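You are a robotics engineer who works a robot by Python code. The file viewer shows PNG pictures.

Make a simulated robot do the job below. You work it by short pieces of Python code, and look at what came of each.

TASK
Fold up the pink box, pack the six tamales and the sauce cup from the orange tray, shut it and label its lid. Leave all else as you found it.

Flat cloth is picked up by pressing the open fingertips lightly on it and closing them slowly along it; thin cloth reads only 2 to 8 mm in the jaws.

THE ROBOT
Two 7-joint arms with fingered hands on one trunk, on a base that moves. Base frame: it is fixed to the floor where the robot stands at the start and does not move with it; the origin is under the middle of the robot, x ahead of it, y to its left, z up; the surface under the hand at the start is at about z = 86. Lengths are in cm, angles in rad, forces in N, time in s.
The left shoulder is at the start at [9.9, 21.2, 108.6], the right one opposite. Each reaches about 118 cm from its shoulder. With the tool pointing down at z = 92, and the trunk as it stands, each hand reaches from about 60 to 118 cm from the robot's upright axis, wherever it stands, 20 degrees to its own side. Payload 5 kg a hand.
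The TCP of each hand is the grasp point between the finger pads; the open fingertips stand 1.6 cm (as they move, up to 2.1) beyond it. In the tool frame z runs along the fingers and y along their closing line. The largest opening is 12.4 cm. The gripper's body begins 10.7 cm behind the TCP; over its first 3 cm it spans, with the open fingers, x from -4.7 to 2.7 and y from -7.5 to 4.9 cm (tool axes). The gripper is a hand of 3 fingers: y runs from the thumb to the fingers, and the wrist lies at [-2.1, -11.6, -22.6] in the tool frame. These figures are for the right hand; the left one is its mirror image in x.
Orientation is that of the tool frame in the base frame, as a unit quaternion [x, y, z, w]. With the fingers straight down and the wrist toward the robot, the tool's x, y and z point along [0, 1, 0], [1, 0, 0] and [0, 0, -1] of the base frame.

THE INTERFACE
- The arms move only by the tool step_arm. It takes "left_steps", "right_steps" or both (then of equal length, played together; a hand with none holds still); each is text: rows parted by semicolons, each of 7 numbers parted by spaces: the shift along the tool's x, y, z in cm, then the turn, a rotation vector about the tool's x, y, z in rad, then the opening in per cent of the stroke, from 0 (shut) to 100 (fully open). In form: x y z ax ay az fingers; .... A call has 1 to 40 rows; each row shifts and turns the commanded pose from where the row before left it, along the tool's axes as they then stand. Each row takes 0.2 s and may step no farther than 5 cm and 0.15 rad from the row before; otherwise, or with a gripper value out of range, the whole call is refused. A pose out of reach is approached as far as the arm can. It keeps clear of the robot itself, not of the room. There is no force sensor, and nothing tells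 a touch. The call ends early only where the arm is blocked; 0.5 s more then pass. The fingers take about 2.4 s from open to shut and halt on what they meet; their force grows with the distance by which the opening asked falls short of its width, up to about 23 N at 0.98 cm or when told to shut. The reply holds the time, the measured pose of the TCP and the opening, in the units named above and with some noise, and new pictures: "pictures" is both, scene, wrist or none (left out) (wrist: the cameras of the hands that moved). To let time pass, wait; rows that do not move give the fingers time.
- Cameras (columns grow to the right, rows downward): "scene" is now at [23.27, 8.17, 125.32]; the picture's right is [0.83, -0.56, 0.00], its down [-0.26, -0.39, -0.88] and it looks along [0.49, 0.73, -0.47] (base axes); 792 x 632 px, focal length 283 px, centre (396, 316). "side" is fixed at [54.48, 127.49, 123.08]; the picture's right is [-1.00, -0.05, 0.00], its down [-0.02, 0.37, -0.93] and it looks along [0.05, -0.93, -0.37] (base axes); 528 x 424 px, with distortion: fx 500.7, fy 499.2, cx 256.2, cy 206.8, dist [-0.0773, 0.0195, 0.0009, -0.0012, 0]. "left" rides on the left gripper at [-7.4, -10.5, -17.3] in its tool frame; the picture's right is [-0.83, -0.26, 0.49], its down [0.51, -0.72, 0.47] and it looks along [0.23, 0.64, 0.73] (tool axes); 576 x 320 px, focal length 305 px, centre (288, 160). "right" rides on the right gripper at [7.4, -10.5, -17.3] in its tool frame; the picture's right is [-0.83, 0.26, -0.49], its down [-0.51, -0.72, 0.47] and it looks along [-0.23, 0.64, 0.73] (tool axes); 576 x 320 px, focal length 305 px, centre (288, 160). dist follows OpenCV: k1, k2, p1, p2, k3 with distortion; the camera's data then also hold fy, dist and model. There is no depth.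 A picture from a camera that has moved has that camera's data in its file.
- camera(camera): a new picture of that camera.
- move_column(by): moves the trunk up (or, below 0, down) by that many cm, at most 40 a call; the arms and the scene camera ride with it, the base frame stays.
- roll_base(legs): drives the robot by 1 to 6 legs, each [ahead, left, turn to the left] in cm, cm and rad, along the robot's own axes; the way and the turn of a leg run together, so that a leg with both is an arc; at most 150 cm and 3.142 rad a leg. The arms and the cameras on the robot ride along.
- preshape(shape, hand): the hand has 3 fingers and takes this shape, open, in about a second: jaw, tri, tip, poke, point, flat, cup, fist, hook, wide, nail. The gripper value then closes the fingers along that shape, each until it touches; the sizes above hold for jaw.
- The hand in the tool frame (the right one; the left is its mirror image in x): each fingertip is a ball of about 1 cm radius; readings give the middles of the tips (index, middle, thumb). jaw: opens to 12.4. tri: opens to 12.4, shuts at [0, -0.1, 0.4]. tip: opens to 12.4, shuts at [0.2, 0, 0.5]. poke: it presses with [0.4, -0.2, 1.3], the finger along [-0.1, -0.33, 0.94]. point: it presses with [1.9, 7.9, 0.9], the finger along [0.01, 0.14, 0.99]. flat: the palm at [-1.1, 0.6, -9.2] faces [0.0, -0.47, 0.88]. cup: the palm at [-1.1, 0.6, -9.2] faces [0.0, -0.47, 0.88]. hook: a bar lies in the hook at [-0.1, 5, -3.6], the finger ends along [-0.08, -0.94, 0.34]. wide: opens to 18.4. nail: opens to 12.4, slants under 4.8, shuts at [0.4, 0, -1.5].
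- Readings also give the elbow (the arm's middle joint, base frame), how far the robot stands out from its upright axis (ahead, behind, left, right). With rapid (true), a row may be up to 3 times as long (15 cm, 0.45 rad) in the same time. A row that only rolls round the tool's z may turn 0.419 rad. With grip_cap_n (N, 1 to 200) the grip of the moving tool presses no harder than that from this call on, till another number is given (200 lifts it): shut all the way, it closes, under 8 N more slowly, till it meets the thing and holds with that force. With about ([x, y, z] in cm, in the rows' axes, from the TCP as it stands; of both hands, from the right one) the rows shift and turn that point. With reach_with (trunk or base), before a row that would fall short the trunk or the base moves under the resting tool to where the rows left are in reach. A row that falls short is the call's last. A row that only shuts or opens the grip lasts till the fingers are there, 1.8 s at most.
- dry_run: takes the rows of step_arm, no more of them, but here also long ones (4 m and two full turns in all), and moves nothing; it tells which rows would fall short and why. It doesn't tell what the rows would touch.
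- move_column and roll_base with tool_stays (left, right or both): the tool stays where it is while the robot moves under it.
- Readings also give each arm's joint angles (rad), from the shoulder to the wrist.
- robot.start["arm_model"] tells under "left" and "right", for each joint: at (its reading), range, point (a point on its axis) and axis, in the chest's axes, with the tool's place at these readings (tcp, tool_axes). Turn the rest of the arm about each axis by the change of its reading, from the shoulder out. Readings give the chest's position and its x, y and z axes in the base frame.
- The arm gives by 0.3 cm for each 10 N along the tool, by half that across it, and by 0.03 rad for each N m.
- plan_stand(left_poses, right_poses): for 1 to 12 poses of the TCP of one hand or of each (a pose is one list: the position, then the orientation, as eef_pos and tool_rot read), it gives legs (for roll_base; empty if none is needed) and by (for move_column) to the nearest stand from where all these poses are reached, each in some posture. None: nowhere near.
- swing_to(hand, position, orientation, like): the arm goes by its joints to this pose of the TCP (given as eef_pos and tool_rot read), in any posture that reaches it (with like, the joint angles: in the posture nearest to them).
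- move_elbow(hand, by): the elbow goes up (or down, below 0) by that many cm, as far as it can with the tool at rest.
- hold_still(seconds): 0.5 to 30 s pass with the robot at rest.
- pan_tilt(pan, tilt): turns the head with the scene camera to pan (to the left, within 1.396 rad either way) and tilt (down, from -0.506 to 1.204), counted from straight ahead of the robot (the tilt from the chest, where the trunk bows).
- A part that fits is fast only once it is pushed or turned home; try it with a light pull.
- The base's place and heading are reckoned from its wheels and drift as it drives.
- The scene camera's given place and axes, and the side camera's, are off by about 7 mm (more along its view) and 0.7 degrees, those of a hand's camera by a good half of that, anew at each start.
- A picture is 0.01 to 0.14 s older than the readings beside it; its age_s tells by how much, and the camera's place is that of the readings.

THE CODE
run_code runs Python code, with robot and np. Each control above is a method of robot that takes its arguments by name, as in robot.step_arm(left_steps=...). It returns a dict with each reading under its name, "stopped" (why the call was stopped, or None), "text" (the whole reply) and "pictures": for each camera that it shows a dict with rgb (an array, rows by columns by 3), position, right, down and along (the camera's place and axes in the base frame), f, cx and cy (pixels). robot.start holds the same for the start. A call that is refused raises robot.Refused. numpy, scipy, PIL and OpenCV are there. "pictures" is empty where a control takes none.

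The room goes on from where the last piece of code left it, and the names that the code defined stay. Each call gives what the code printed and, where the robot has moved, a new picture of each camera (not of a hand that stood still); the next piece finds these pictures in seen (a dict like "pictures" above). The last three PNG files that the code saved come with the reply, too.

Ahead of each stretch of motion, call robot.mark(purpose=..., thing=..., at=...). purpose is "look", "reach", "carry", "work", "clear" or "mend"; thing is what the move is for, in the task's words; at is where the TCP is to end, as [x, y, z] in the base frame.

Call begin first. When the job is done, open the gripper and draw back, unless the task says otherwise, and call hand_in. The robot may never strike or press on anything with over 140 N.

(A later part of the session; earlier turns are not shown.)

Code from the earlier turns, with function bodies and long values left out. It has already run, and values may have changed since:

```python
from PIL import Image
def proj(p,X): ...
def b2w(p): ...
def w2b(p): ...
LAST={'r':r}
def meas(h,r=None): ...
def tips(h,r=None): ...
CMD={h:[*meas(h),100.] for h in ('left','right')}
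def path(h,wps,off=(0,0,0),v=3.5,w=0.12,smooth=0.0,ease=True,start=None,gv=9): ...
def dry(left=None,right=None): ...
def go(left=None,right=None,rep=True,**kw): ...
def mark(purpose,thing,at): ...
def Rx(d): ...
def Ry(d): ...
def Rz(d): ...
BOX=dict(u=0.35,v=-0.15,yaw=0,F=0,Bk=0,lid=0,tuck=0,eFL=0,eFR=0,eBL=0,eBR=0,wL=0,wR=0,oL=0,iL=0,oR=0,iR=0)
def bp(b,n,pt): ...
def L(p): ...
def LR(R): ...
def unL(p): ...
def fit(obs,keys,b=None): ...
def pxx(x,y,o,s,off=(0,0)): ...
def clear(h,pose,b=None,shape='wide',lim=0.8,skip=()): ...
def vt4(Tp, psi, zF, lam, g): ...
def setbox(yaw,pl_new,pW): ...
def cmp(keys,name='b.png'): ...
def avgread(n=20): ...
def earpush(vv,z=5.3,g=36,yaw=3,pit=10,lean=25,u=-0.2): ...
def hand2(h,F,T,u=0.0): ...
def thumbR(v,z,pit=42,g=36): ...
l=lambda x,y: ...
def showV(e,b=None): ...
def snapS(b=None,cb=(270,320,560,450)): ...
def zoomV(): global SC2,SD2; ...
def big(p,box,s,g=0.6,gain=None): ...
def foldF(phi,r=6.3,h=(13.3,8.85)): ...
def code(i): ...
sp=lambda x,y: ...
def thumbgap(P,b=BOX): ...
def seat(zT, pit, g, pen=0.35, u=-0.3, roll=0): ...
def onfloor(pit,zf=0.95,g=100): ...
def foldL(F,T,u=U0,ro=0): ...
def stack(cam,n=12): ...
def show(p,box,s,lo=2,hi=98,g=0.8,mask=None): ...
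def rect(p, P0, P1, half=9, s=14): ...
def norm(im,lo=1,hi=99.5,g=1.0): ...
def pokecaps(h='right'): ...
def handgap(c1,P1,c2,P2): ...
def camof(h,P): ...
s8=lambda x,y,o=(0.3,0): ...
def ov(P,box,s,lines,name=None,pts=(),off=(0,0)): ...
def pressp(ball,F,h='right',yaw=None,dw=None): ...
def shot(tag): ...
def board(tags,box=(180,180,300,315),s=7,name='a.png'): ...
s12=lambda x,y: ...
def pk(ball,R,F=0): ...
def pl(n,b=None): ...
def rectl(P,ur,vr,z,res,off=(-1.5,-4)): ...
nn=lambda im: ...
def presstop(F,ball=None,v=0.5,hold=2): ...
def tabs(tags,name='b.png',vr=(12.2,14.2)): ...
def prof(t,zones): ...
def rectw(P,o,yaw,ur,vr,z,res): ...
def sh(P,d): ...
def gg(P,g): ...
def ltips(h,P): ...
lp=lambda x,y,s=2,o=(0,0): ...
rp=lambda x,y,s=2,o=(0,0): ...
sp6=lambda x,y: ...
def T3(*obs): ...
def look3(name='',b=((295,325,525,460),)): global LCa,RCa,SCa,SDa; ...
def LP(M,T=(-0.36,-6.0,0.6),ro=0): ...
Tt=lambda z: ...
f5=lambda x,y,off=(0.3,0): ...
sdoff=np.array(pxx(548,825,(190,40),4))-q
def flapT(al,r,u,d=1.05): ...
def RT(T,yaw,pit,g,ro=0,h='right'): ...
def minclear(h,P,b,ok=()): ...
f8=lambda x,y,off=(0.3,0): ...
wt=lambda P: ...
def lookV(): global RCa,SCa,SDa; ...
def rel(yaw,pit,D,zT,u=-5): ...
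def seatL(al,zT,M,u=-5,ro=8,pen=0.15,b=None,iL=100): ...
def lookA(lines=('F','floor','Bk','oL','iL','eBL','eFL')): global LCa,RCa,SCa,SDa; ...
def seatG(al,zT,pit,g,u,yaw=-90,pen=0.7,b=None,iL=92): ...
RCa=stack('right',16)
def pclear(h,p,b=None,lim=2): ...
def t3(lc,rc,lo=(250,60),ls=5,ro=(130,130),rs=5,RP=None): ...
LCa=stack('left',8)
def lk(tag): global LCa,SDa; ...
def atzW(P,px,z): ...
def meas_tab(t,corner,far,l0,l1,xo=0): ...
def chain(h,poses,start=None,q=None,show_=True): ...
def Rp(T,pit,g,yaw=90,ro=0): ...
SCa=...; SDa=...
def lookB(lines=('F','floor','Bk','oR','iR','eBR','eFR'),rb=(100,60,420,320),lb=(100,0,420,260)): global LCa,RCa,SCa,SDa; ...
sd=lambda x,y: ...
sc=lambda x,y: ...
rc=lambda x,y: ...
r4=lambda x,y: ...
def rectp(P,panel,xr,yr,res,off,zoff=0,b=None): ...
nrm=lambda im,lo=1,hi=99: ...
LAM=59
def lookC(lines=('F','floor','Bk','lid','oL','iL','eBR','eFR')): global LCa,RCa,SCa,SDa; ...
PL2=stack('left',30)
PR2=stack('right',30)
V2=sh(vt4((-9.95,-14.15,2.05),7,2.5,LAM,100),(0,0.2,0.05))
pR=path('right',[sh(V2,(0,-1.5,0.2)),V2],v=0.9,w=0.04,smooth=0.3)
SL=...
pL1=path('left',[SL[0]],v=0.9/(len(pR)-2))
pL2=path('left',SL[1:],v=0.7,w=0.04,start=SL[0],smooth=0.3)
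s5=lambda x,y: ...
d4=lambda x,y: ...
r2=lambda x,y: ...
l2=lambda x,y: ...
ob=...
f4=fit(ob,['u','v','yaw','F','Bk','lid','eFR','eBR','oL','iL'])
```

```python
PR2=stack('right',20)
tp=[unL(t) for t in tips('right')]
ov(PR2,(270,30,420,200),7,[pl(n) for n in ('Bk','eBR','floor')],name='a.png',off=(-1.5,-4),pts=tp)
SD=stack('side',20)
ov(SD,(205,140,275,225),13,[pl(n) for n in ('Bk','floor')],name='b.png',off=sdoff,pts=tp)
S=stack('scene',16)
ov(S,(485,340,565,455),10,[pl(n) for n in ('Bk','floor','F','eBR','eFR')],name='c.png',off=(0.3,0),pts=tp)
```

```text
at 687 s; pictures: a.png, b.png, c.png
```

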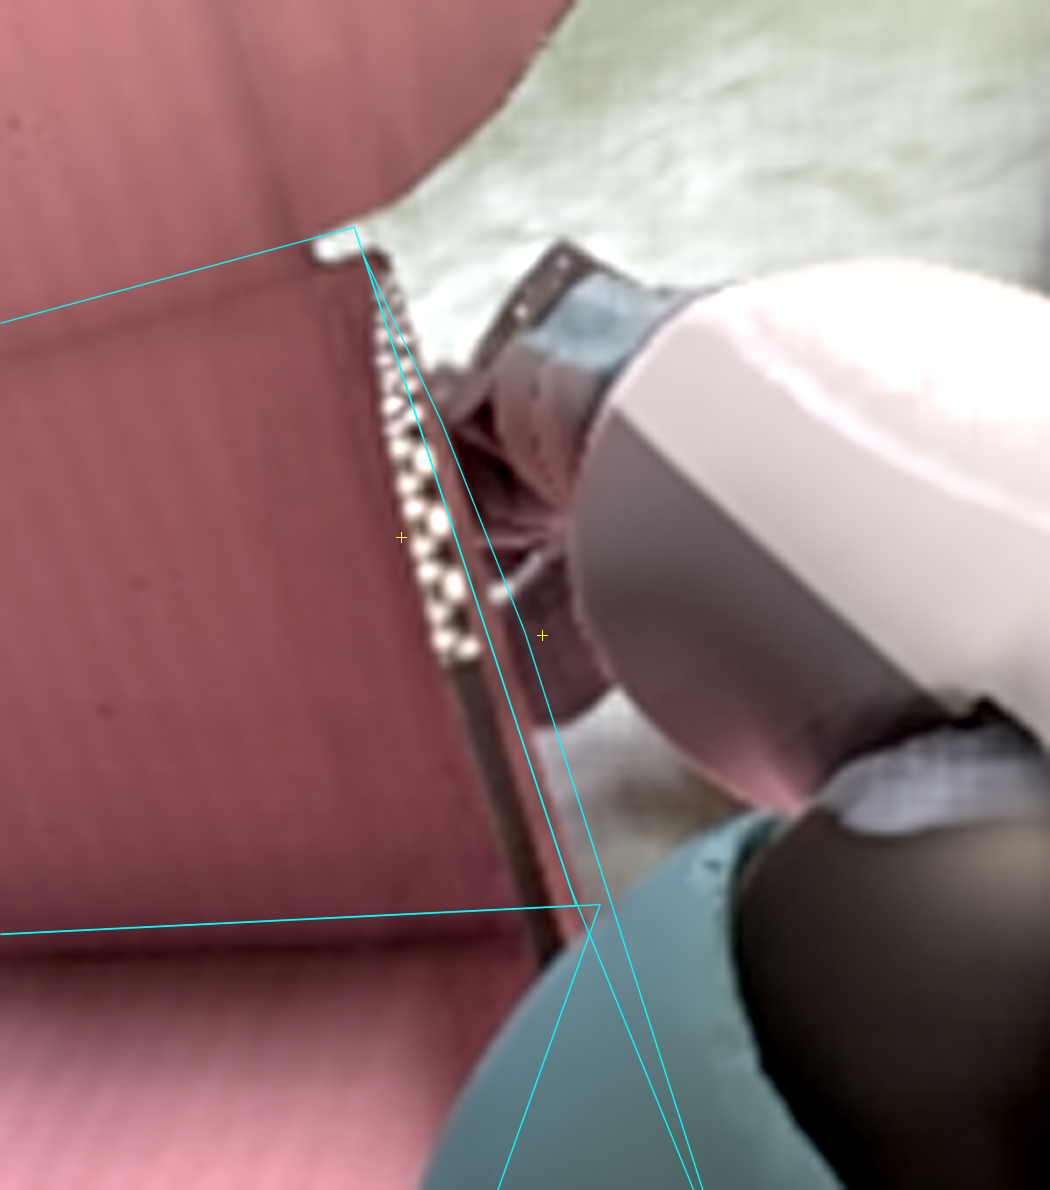

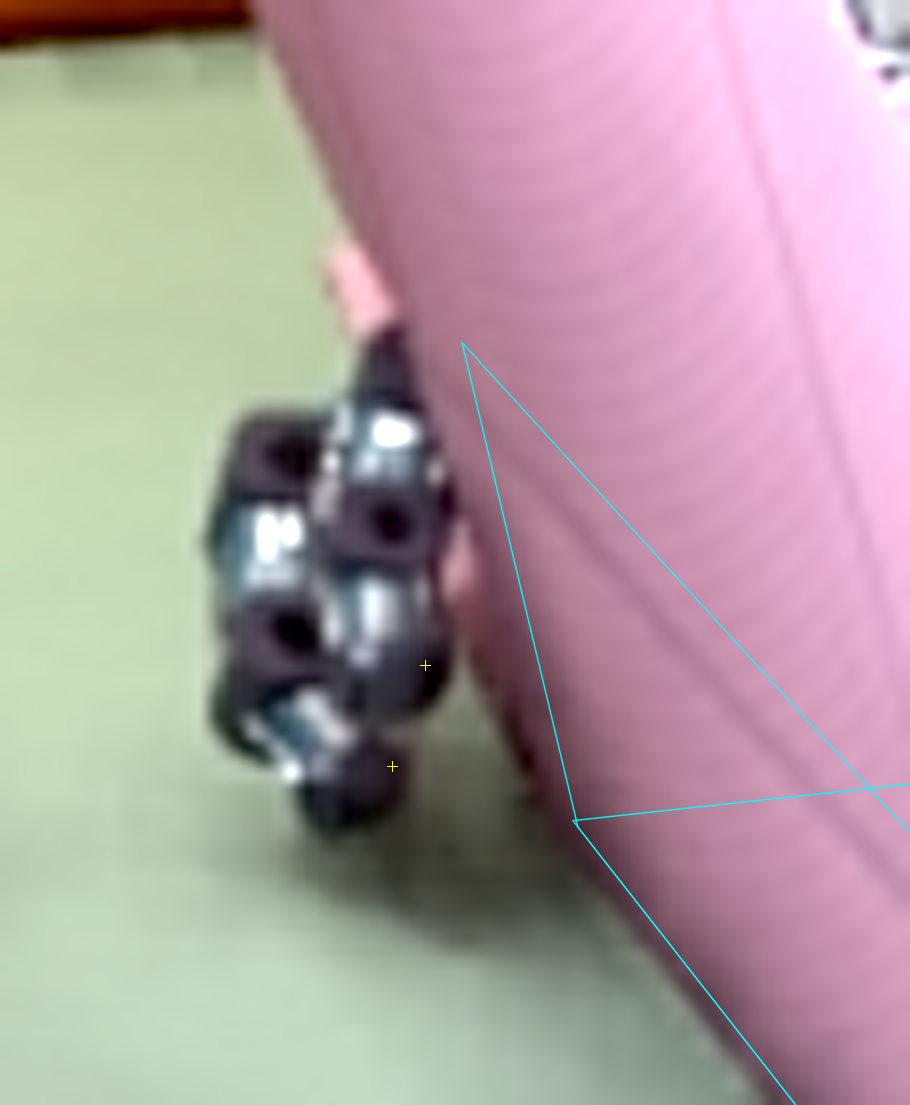

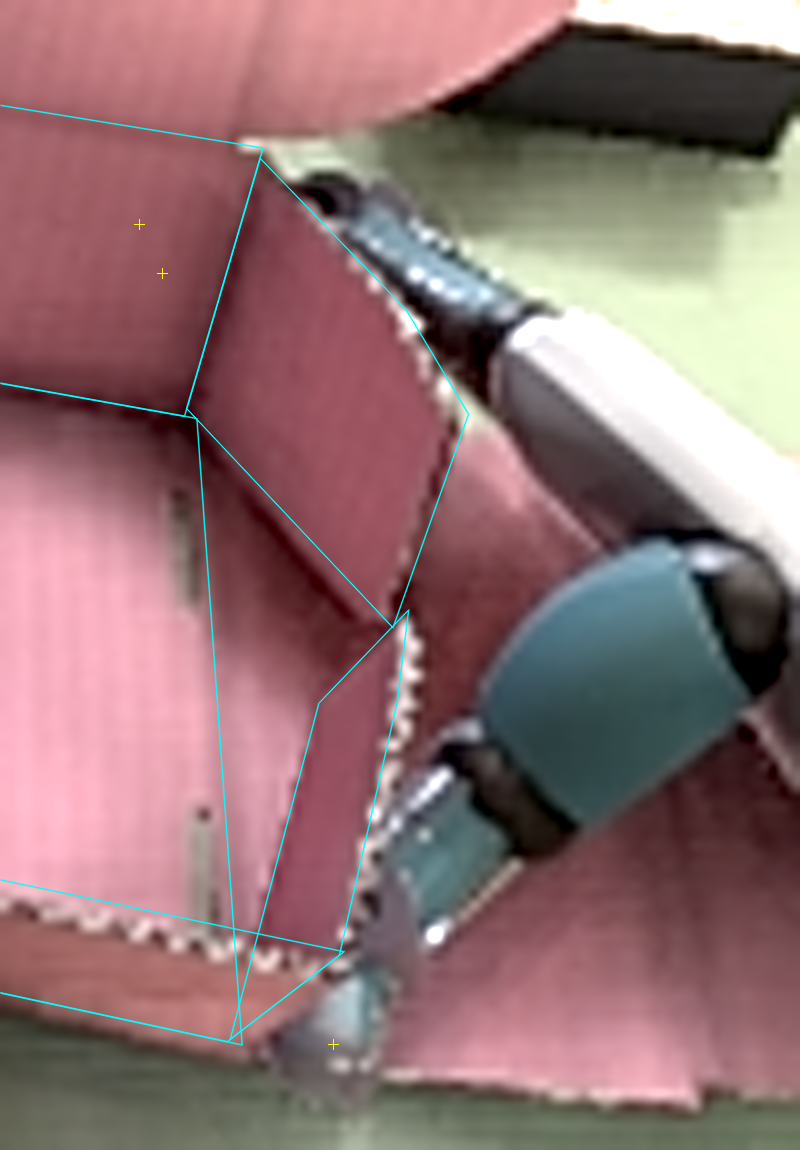

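```python
def rot_about(P,pt,R):
    c=L(pt);Q=LR(R)@Rz(-BOX['yaw']);return [c+Q@(P[0]-c),Q@P[1],P[2]]
print(ltips('left',CMD['left']))
PLa=rot_about(CMD['left'],(-1,16.6,7.5),Rx(9.5));print(ltips('left',PLa))
if ltips('left',PLa)[0][2]>2: PLa=rot_about(CMD['left'],(-1,16.6,7.5),Rx(-9.5))
PLa=sh(PLa,(0,0,-0.1));print(ltips('left',PLa))
pL=path('left',[PLa],v=0.6,w=0.04)
Ra=sh(CMD['right'],(-1.45,0,0.25));Rb=rot_about(sh(Ra,(0,0.75,0)),(9.5,-13.45,5.5),Rz(-1.8))
print(wt(CMD['right']),wt(Ra),wt(Rb))
pR=path('right',[Ra,Rb],v=0.4,w=0.02,smooth=0.2)
mark('mend','front and back walls of the pink box',Rb[0])
go(left=pL,right=[CMD['right']]*(len(pL)-1)+pR)
def lookD():
    global SCa,SDa,LCa,RCa
    SCa=stack('scene',8);SDa=stack('side',8);LCa=stack('left',6);RCa=stack('right',6)
    tp=[unL(t) for t in list(tips('left'))+list(tips('right'))]
    ln=[pl(n) for n in ('F','floor','Bk','oL')]
    ov(SCa,(365,325,575,465),6,ln,name='a.png',off=(0.3,0),pts=tp)
    ov(SDa,(200,120,430,280),5,ln,name='b.png',off=sdoff)
    Image.fromarray(np.vstack([ov(RCa,(0,0,576,320),2,ln,off=(-1.5,-4),pts=tp),ov(LCa,(0,0,576,320),2,ln,off=(-9,-10))])).save('c.png')
    print('L',[t.round(2).tolist() for t in tp[:3]],'R',[t.round(2).tolist() for t in tp[3:]],LAST['r']['left_gripper_width'],LAST['r']['right_gripper_width'])
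    print(LAST['r']['left_fingertips'],LAST['r']['right_fingertips'])
lookD()
```

```text
[[-1.7, 4.1, 2.2], [0.7, 4.1, 2.2], [-1.1, 17.8, 6.7]]
[[-1.7, 5.2, 0.2], [0.7, 5.2, 0.2], [-1.1, 17.9, 6.9]]
[[-1.7, 5.2, 0.1], [0.7, 5.2, 0.1], [-1.1, 17.9, 6.8]]
[[11.03, -11.13, 3.72], [11.32, -12.37, 1.62], [-8.94, -14.47, 2.22]] [[9.58, -11.13, 3.97], [9.87, -12.37, 1.87], [-10.39, -14.47, 2.47]] [[9.67, -10.39, 3.97], [9.92, -11.63, 1.87], [-10.39, -13.09, 2.47]]
left tcp [-2.56  5.38  4.77] err [ 0.2  -0.46  0.96] rot err [-2.36 -0.6  -0.34] w 11.17 elbow [-23.  44.  22.] q [ 1.38  0.69 -1.1   1.93  1.25 -1.59 -0.44]
   tips [[-3.22, -0.96, 1.46], [-0.85, -0.74, 1.38], [-2.75, 11.62, 7.47]]
right tcp [ -1.74 -16.53   1.99] err [ 0.1  -0.75  0.11] rot err [ 0.31  0.31 -0.23] w 18.35 elbow [-37. -69.  30.] q [ 1.42  1.14 -1.62  1.97 -0.27  0.02  2.58]
   tips [[8.39, -16.6, 3.89], [8.66, -17.64, 1.92], [-11.91, -19.57, 2.55]]
L [[-1.54, 4.48, 1.46], [0.82, 4.66, 1.38], [-0.86, 17.06, 7.47]] R [[9.79, -11.35, 3.89], [10.05, -12.39, 1.92], [-10.55, -13.97, 2.55]] 11.17 18.35
[[-0.89, 7.12, 0.31], [1.48, 7.03, 0.47], [0.03, -6.8, 0.21]] [[0.68, 10.1, -1.92], [-1.56, 10.18, -1.83], [-0.12, -10.44, -1.99]]
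at 691 s; pictures: scene, right, left, side, a.png, b.png, c.png
```

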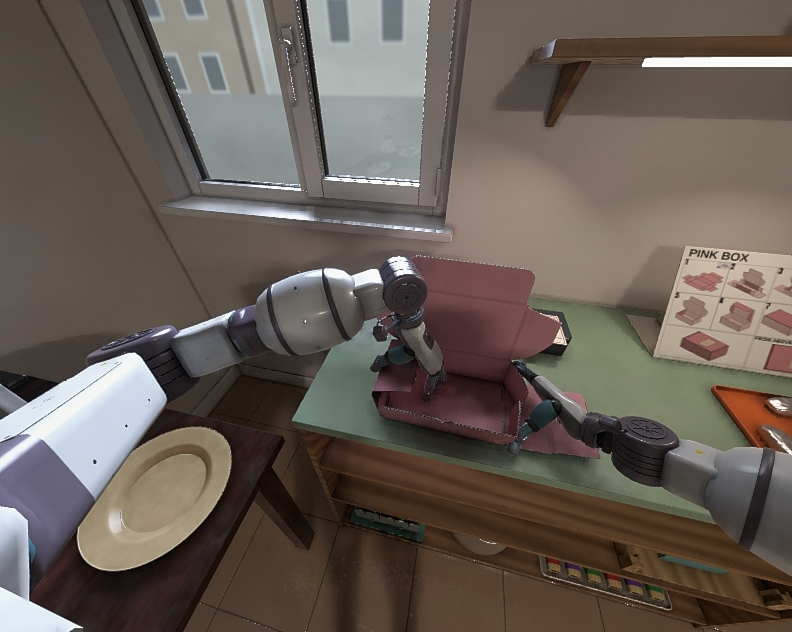

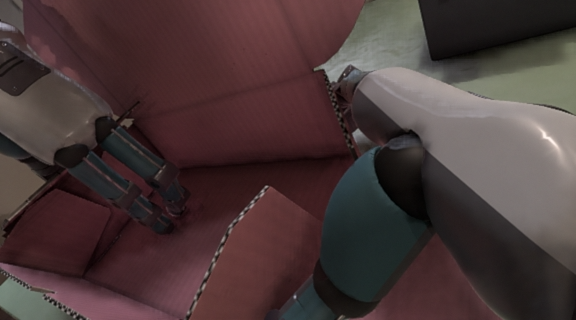

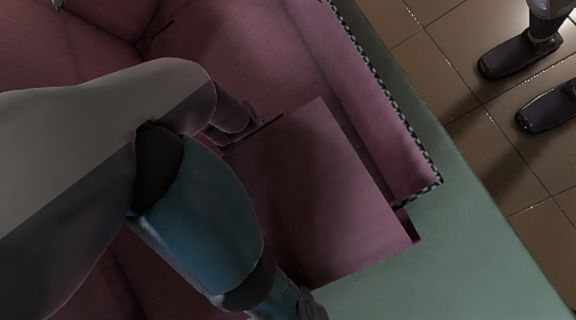

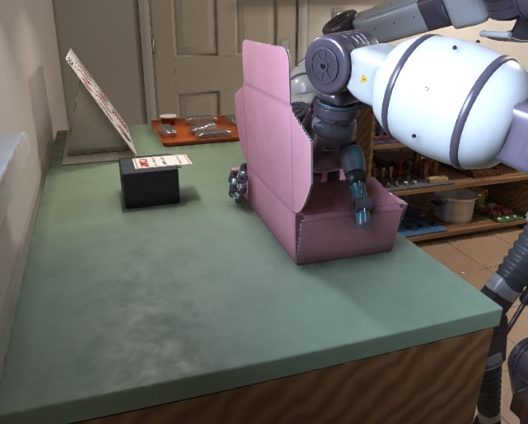

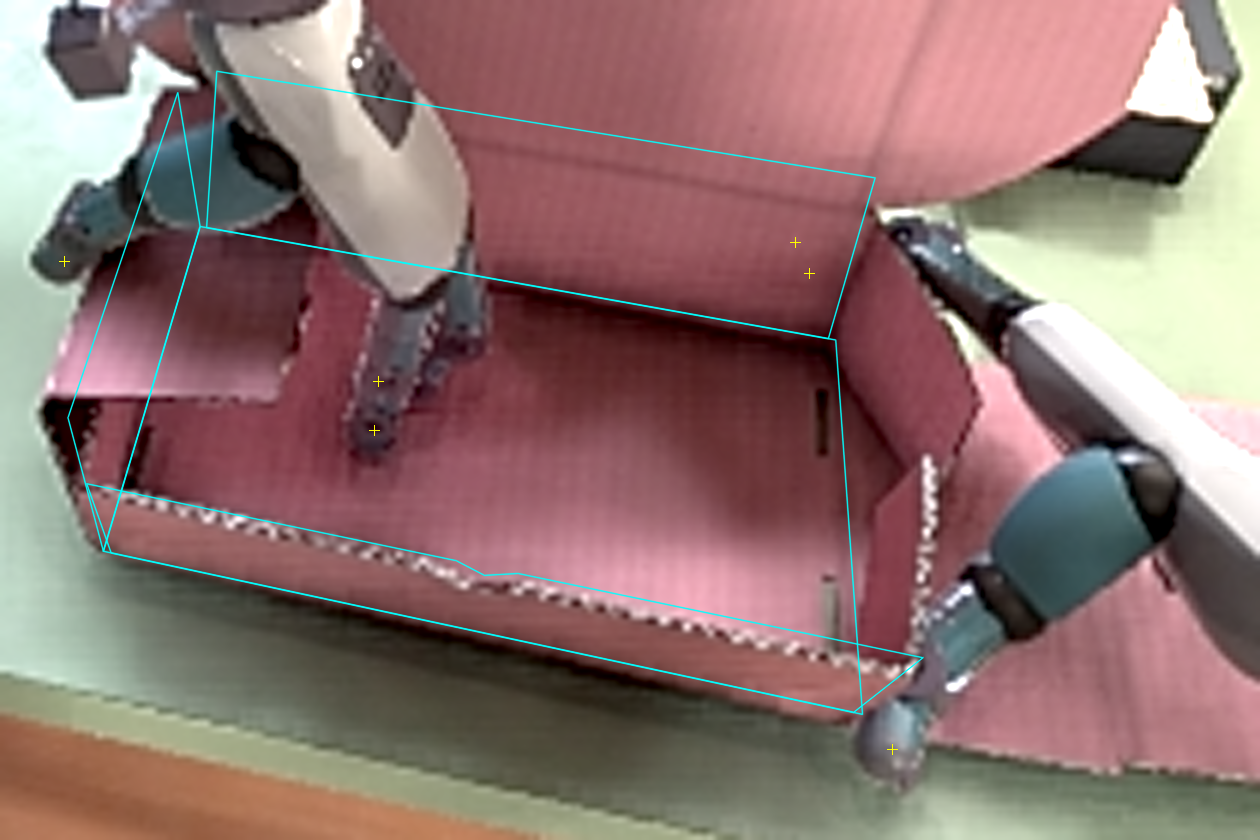

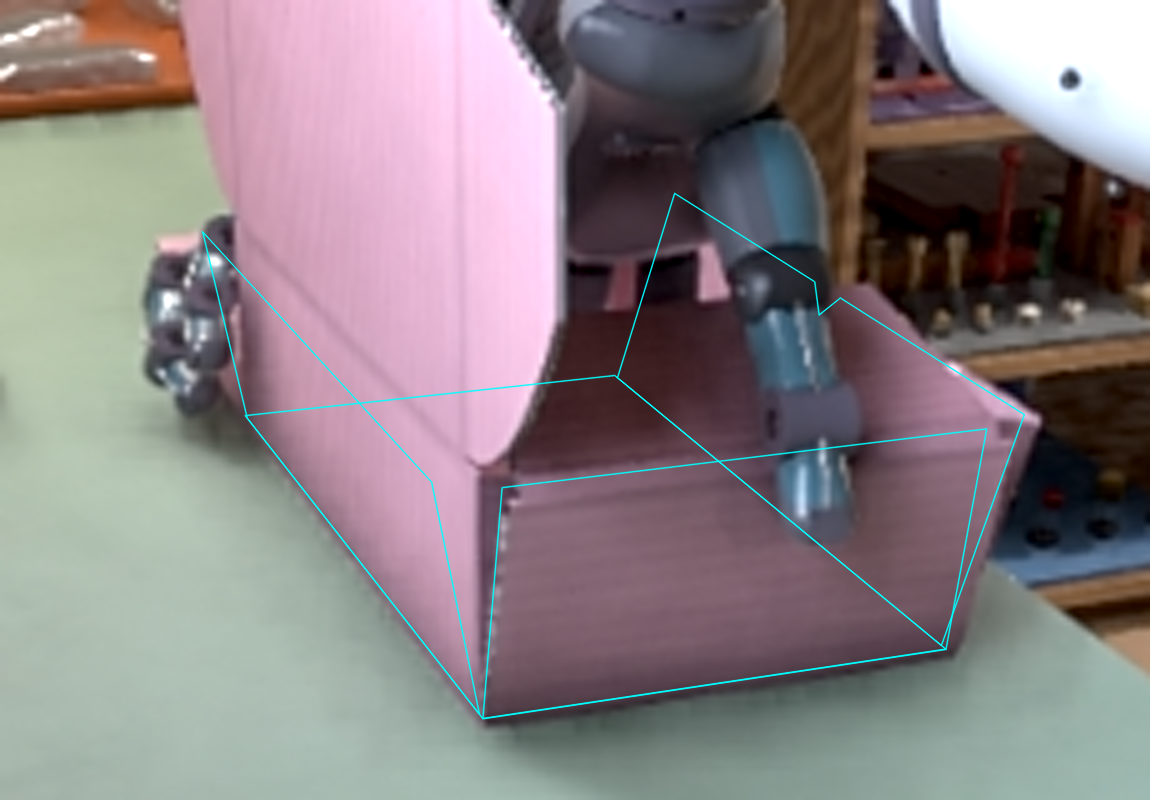

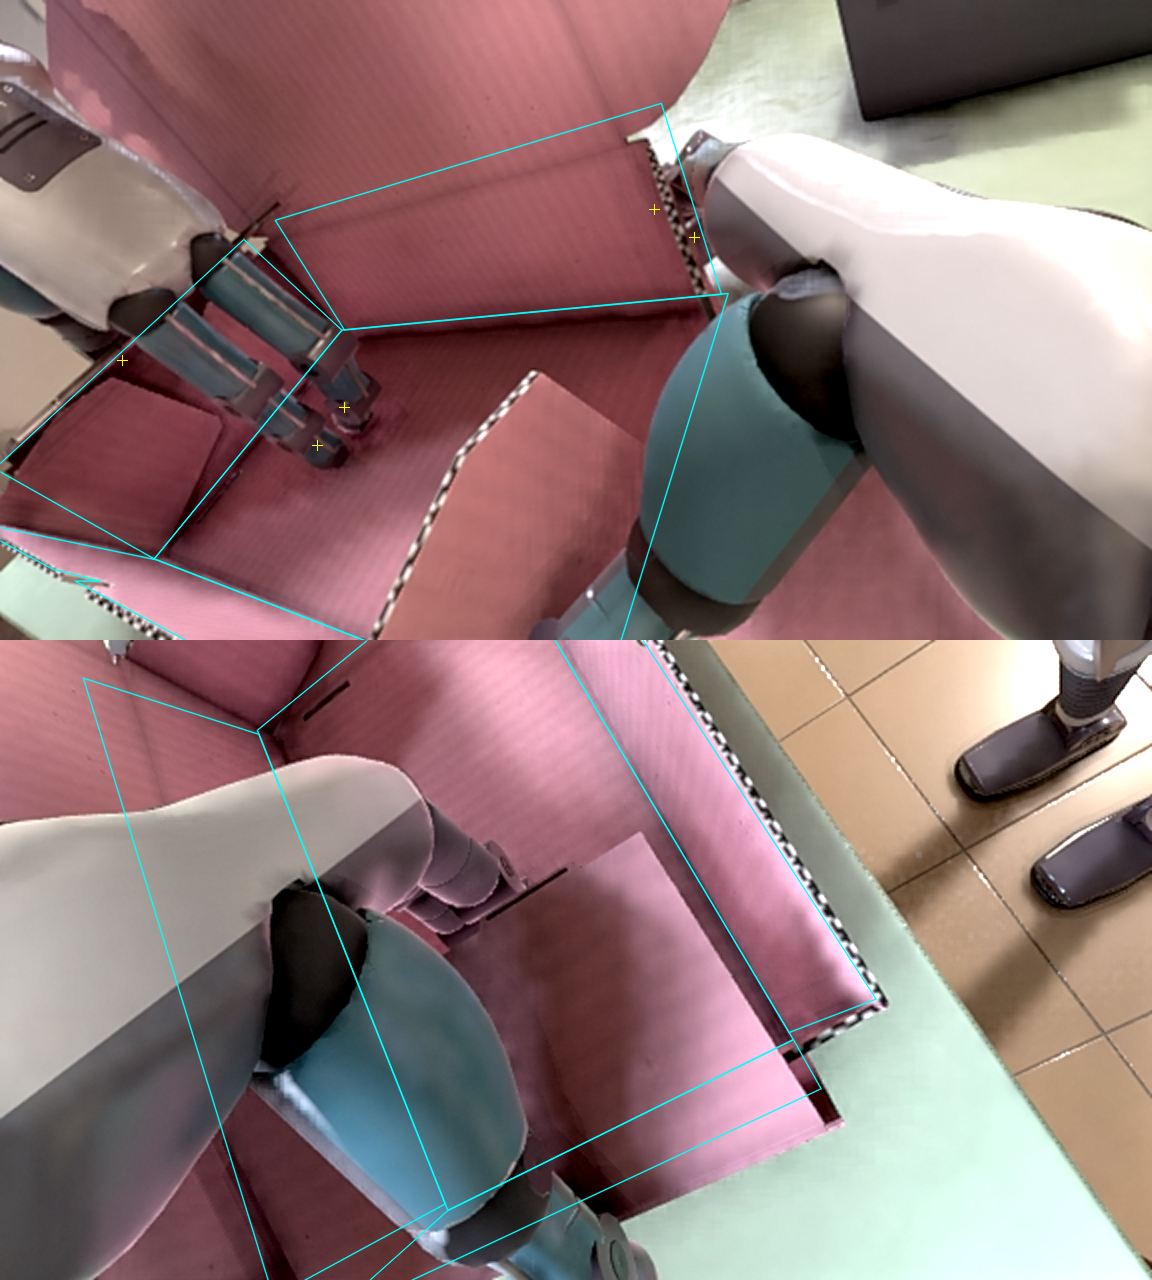

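```python
BOX.update(Bk=89,lid=0,oL=77,u=-1.75,yaw=0.7)
R0=CMD['right'];Rc=gg(sh(R0,(0.5,-0.25,0)),86)
pR=path('right',[Rc],v=0.2,gv=2.5,ease=False);print(len(pR))
mark('mend','front wall of the pink box',Rc[0])
go(right=pR+[Rc]*2)
lookD()
```

```text
6
right tcp [ -1.54 -16.47   1.99] err [-0.21 -0.45  0.11] rot err [0.2  0.27 0.22] w 18.32 elbow [-37. -68.  30.] q [ 1.43  1.13 -1.64  1.96 -0.27  0.04  2.58]
   tips [[8.37, -16.3, 4.0], [8.68, -17.52, 1.81], [-11.55, -19.63, 2.52]]
L [[-1.53, 4.66, 1.58], [0.84, 4.73, 1.49], [-0.96, 17.13, 7.62]] R [[9.99, -11.01, 4.0], [10.28, -12.23, 1.81], [-9.97, -14.09, 2.52]] 11.31 18.32
[[-0.89, 7.12, 0.31], [1.48, 7.14, 0.43], [-0.03, -6.72, 0.2]] [[0.86, 9.91, -1.82], [-1.66, 9.98, -1.77], [-0.18, -10.31, -2.02]]
at 694 s; pictures: scene, right, side, a.png, b.png, c.png
```

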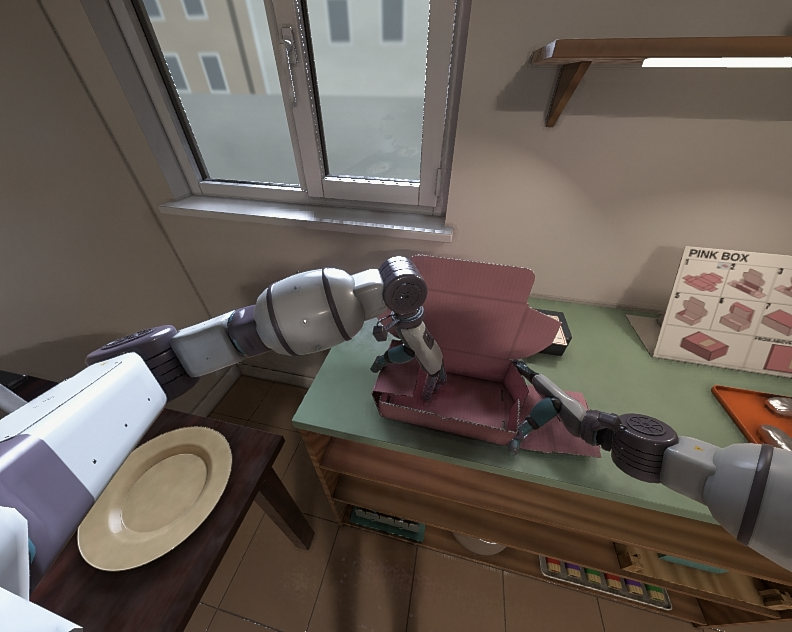

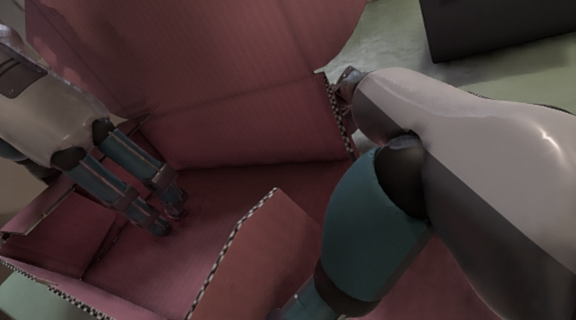

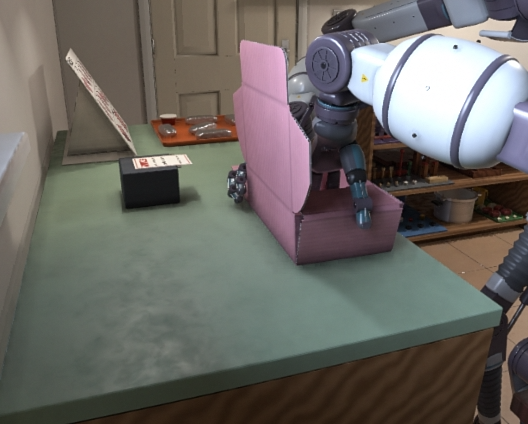

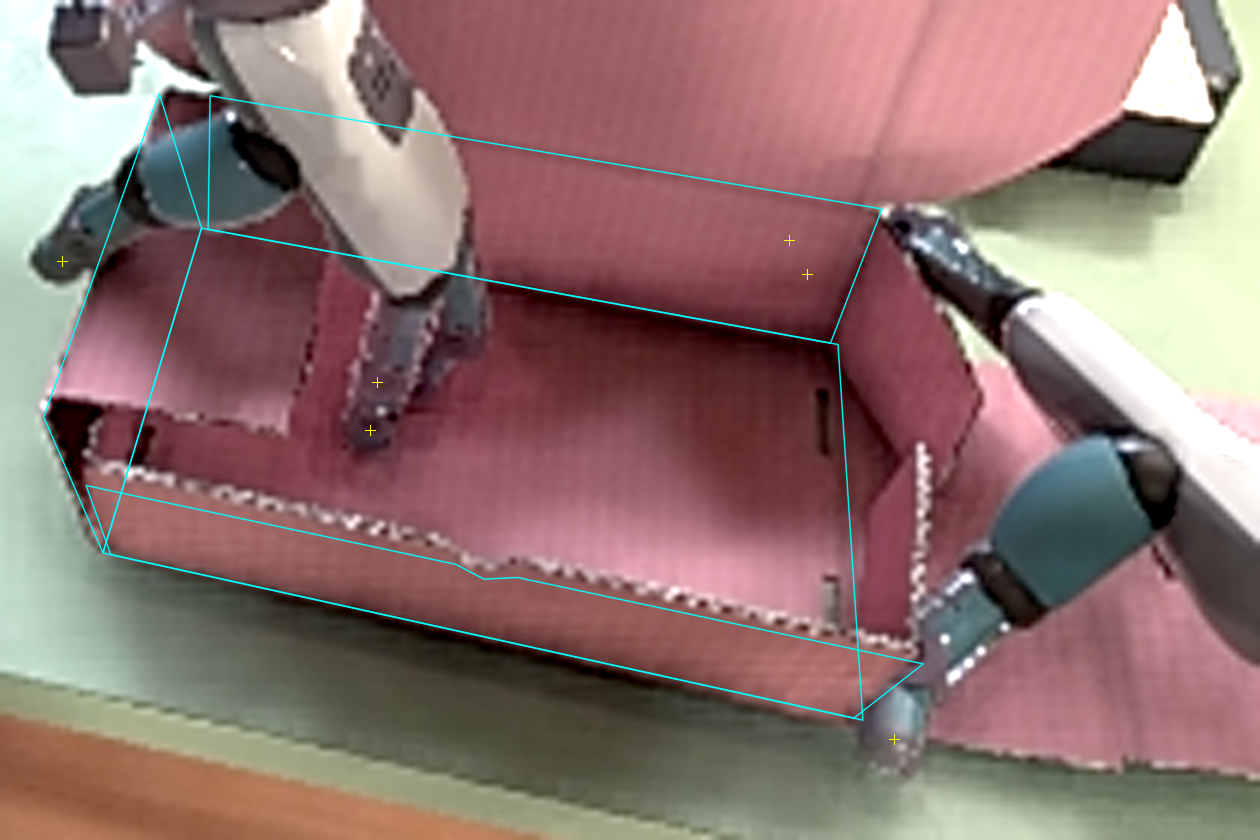

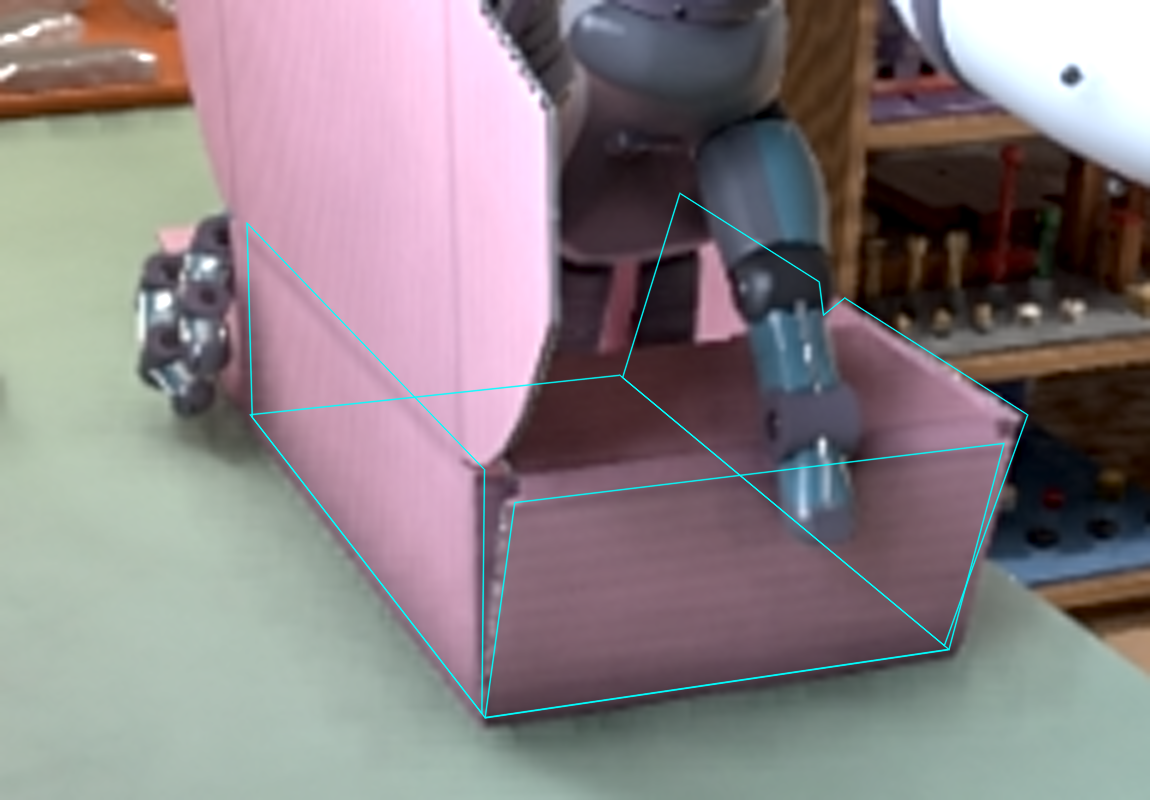

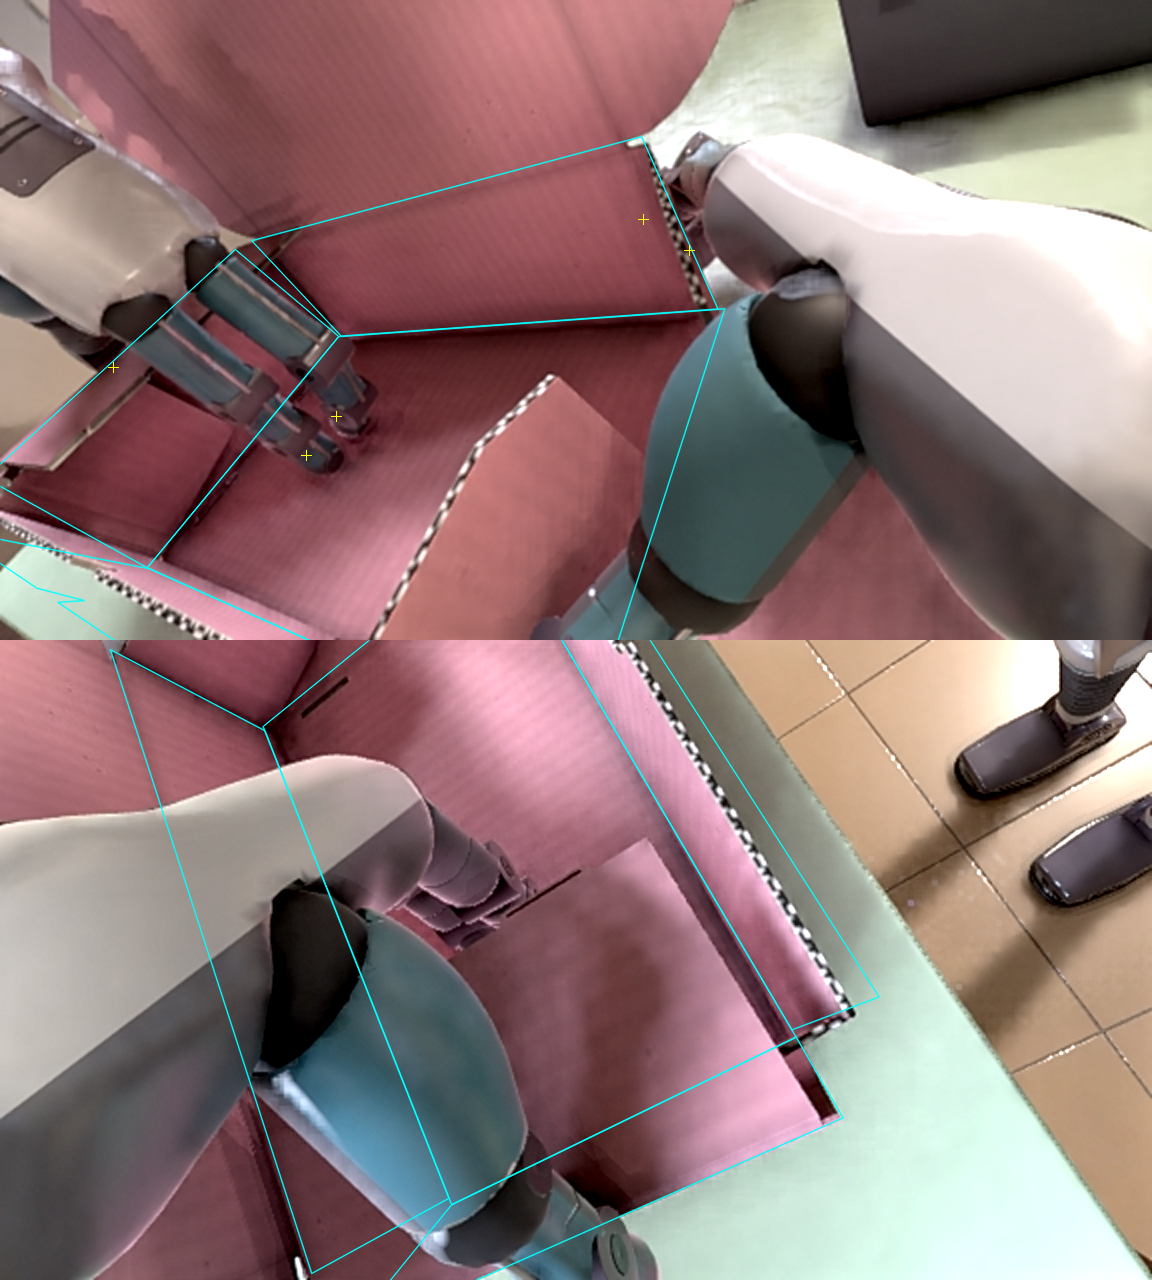

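```python
BOX.update(F=80.5,Bk=87.5)
PLb=sh(CMD['left'],(0,0,-0.6))
Rd=rot_about(CMD['right'],(9.0,-13.45,5.5),Ry(10.5));print(wt(gg(CMD['right'],100)),wt(gg(Rd,100)))
Rd=rot_about(Rd,(-9,-14,6.5),Rz(2.5));print(wt(gg(Rd,100)))
pR=path('right',[Rd],v=0.3,w=0.025);print(len(pR));dry(right=pR)
mark('mend','front wall of the pink box',Rd[0])
go(left=path('left',[PLb],v=0.3),right=[CMD['right']]*2+pR)
lookD()
```

```text
[[10.38, -10.59, 3.97], [10.63, -11.84, 1.87], [-9.67, -13.4, 2.47]] [[10.08, -10.59, 3.75], [9.94, -11.84, 1.63], [-9.91, -13.4, 5.92]]
[[9.91, -9.76, 3.75], [9.83, -11.01, 1.63], [-9.93, -13.44, 5.92]]
10
right 10 every row is in reach
right fingertips at the last pose, as now bent (base frame): [[62.0, 36.0, 89.7], [62.4, 34.9, 87.6], [44.6, 25.8, 91.8]]
left tcp [-2.66  5.4   4.65] err [ 0.09 -0.44  1.44] rot err [-2.88 -0.92 -0.2 ] w 11.24 elbow [-24.  44.  22.] q [ 1.38  0.7  -1.1   1.93  1.25 -1.57 -0.44]
   tips [[-3.29, -0.97, 1.39], [-0.93, -0.74, 1.28], [-3.01, 11.66, 7.29]]
right tcp [ -2.09 -16.16   3.49] err [-0.08 -0.51 -0.04] rot err [ 0.22 -0.75 -0.01] w 18.05 elbow [-33. -68.  37.] q [ 1.79  1.09 -2.01  1.96 -0.18  0.1   2.72]
   tips [[8.0, -15.53, 3.73], [7.88, -16.76, 1.66], [-11.48, -19.72, 5.17]]
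L [[-1.48, 4.47, 1.39], [0.87, 4.67, 1.28], [-1.05, 17.09, 7.29]] R [[9.62, -10.23, 3.73], [9.49, -11.45, 1.66], [-9.9, -14.18, 5.17]] 11.24 18.05
[[-0.89, 7.12, 0.31], [1.47, 7.05, 0.51], [-0.1, -6.8, 0.2]] [[0.8, 9.93, -1.72], [-1.61, 9.88, -1.71], [-0.61, -9.99, -1.84]]
at 699 s; pictures: scene, right, side, a.png, b.png, c.png
```

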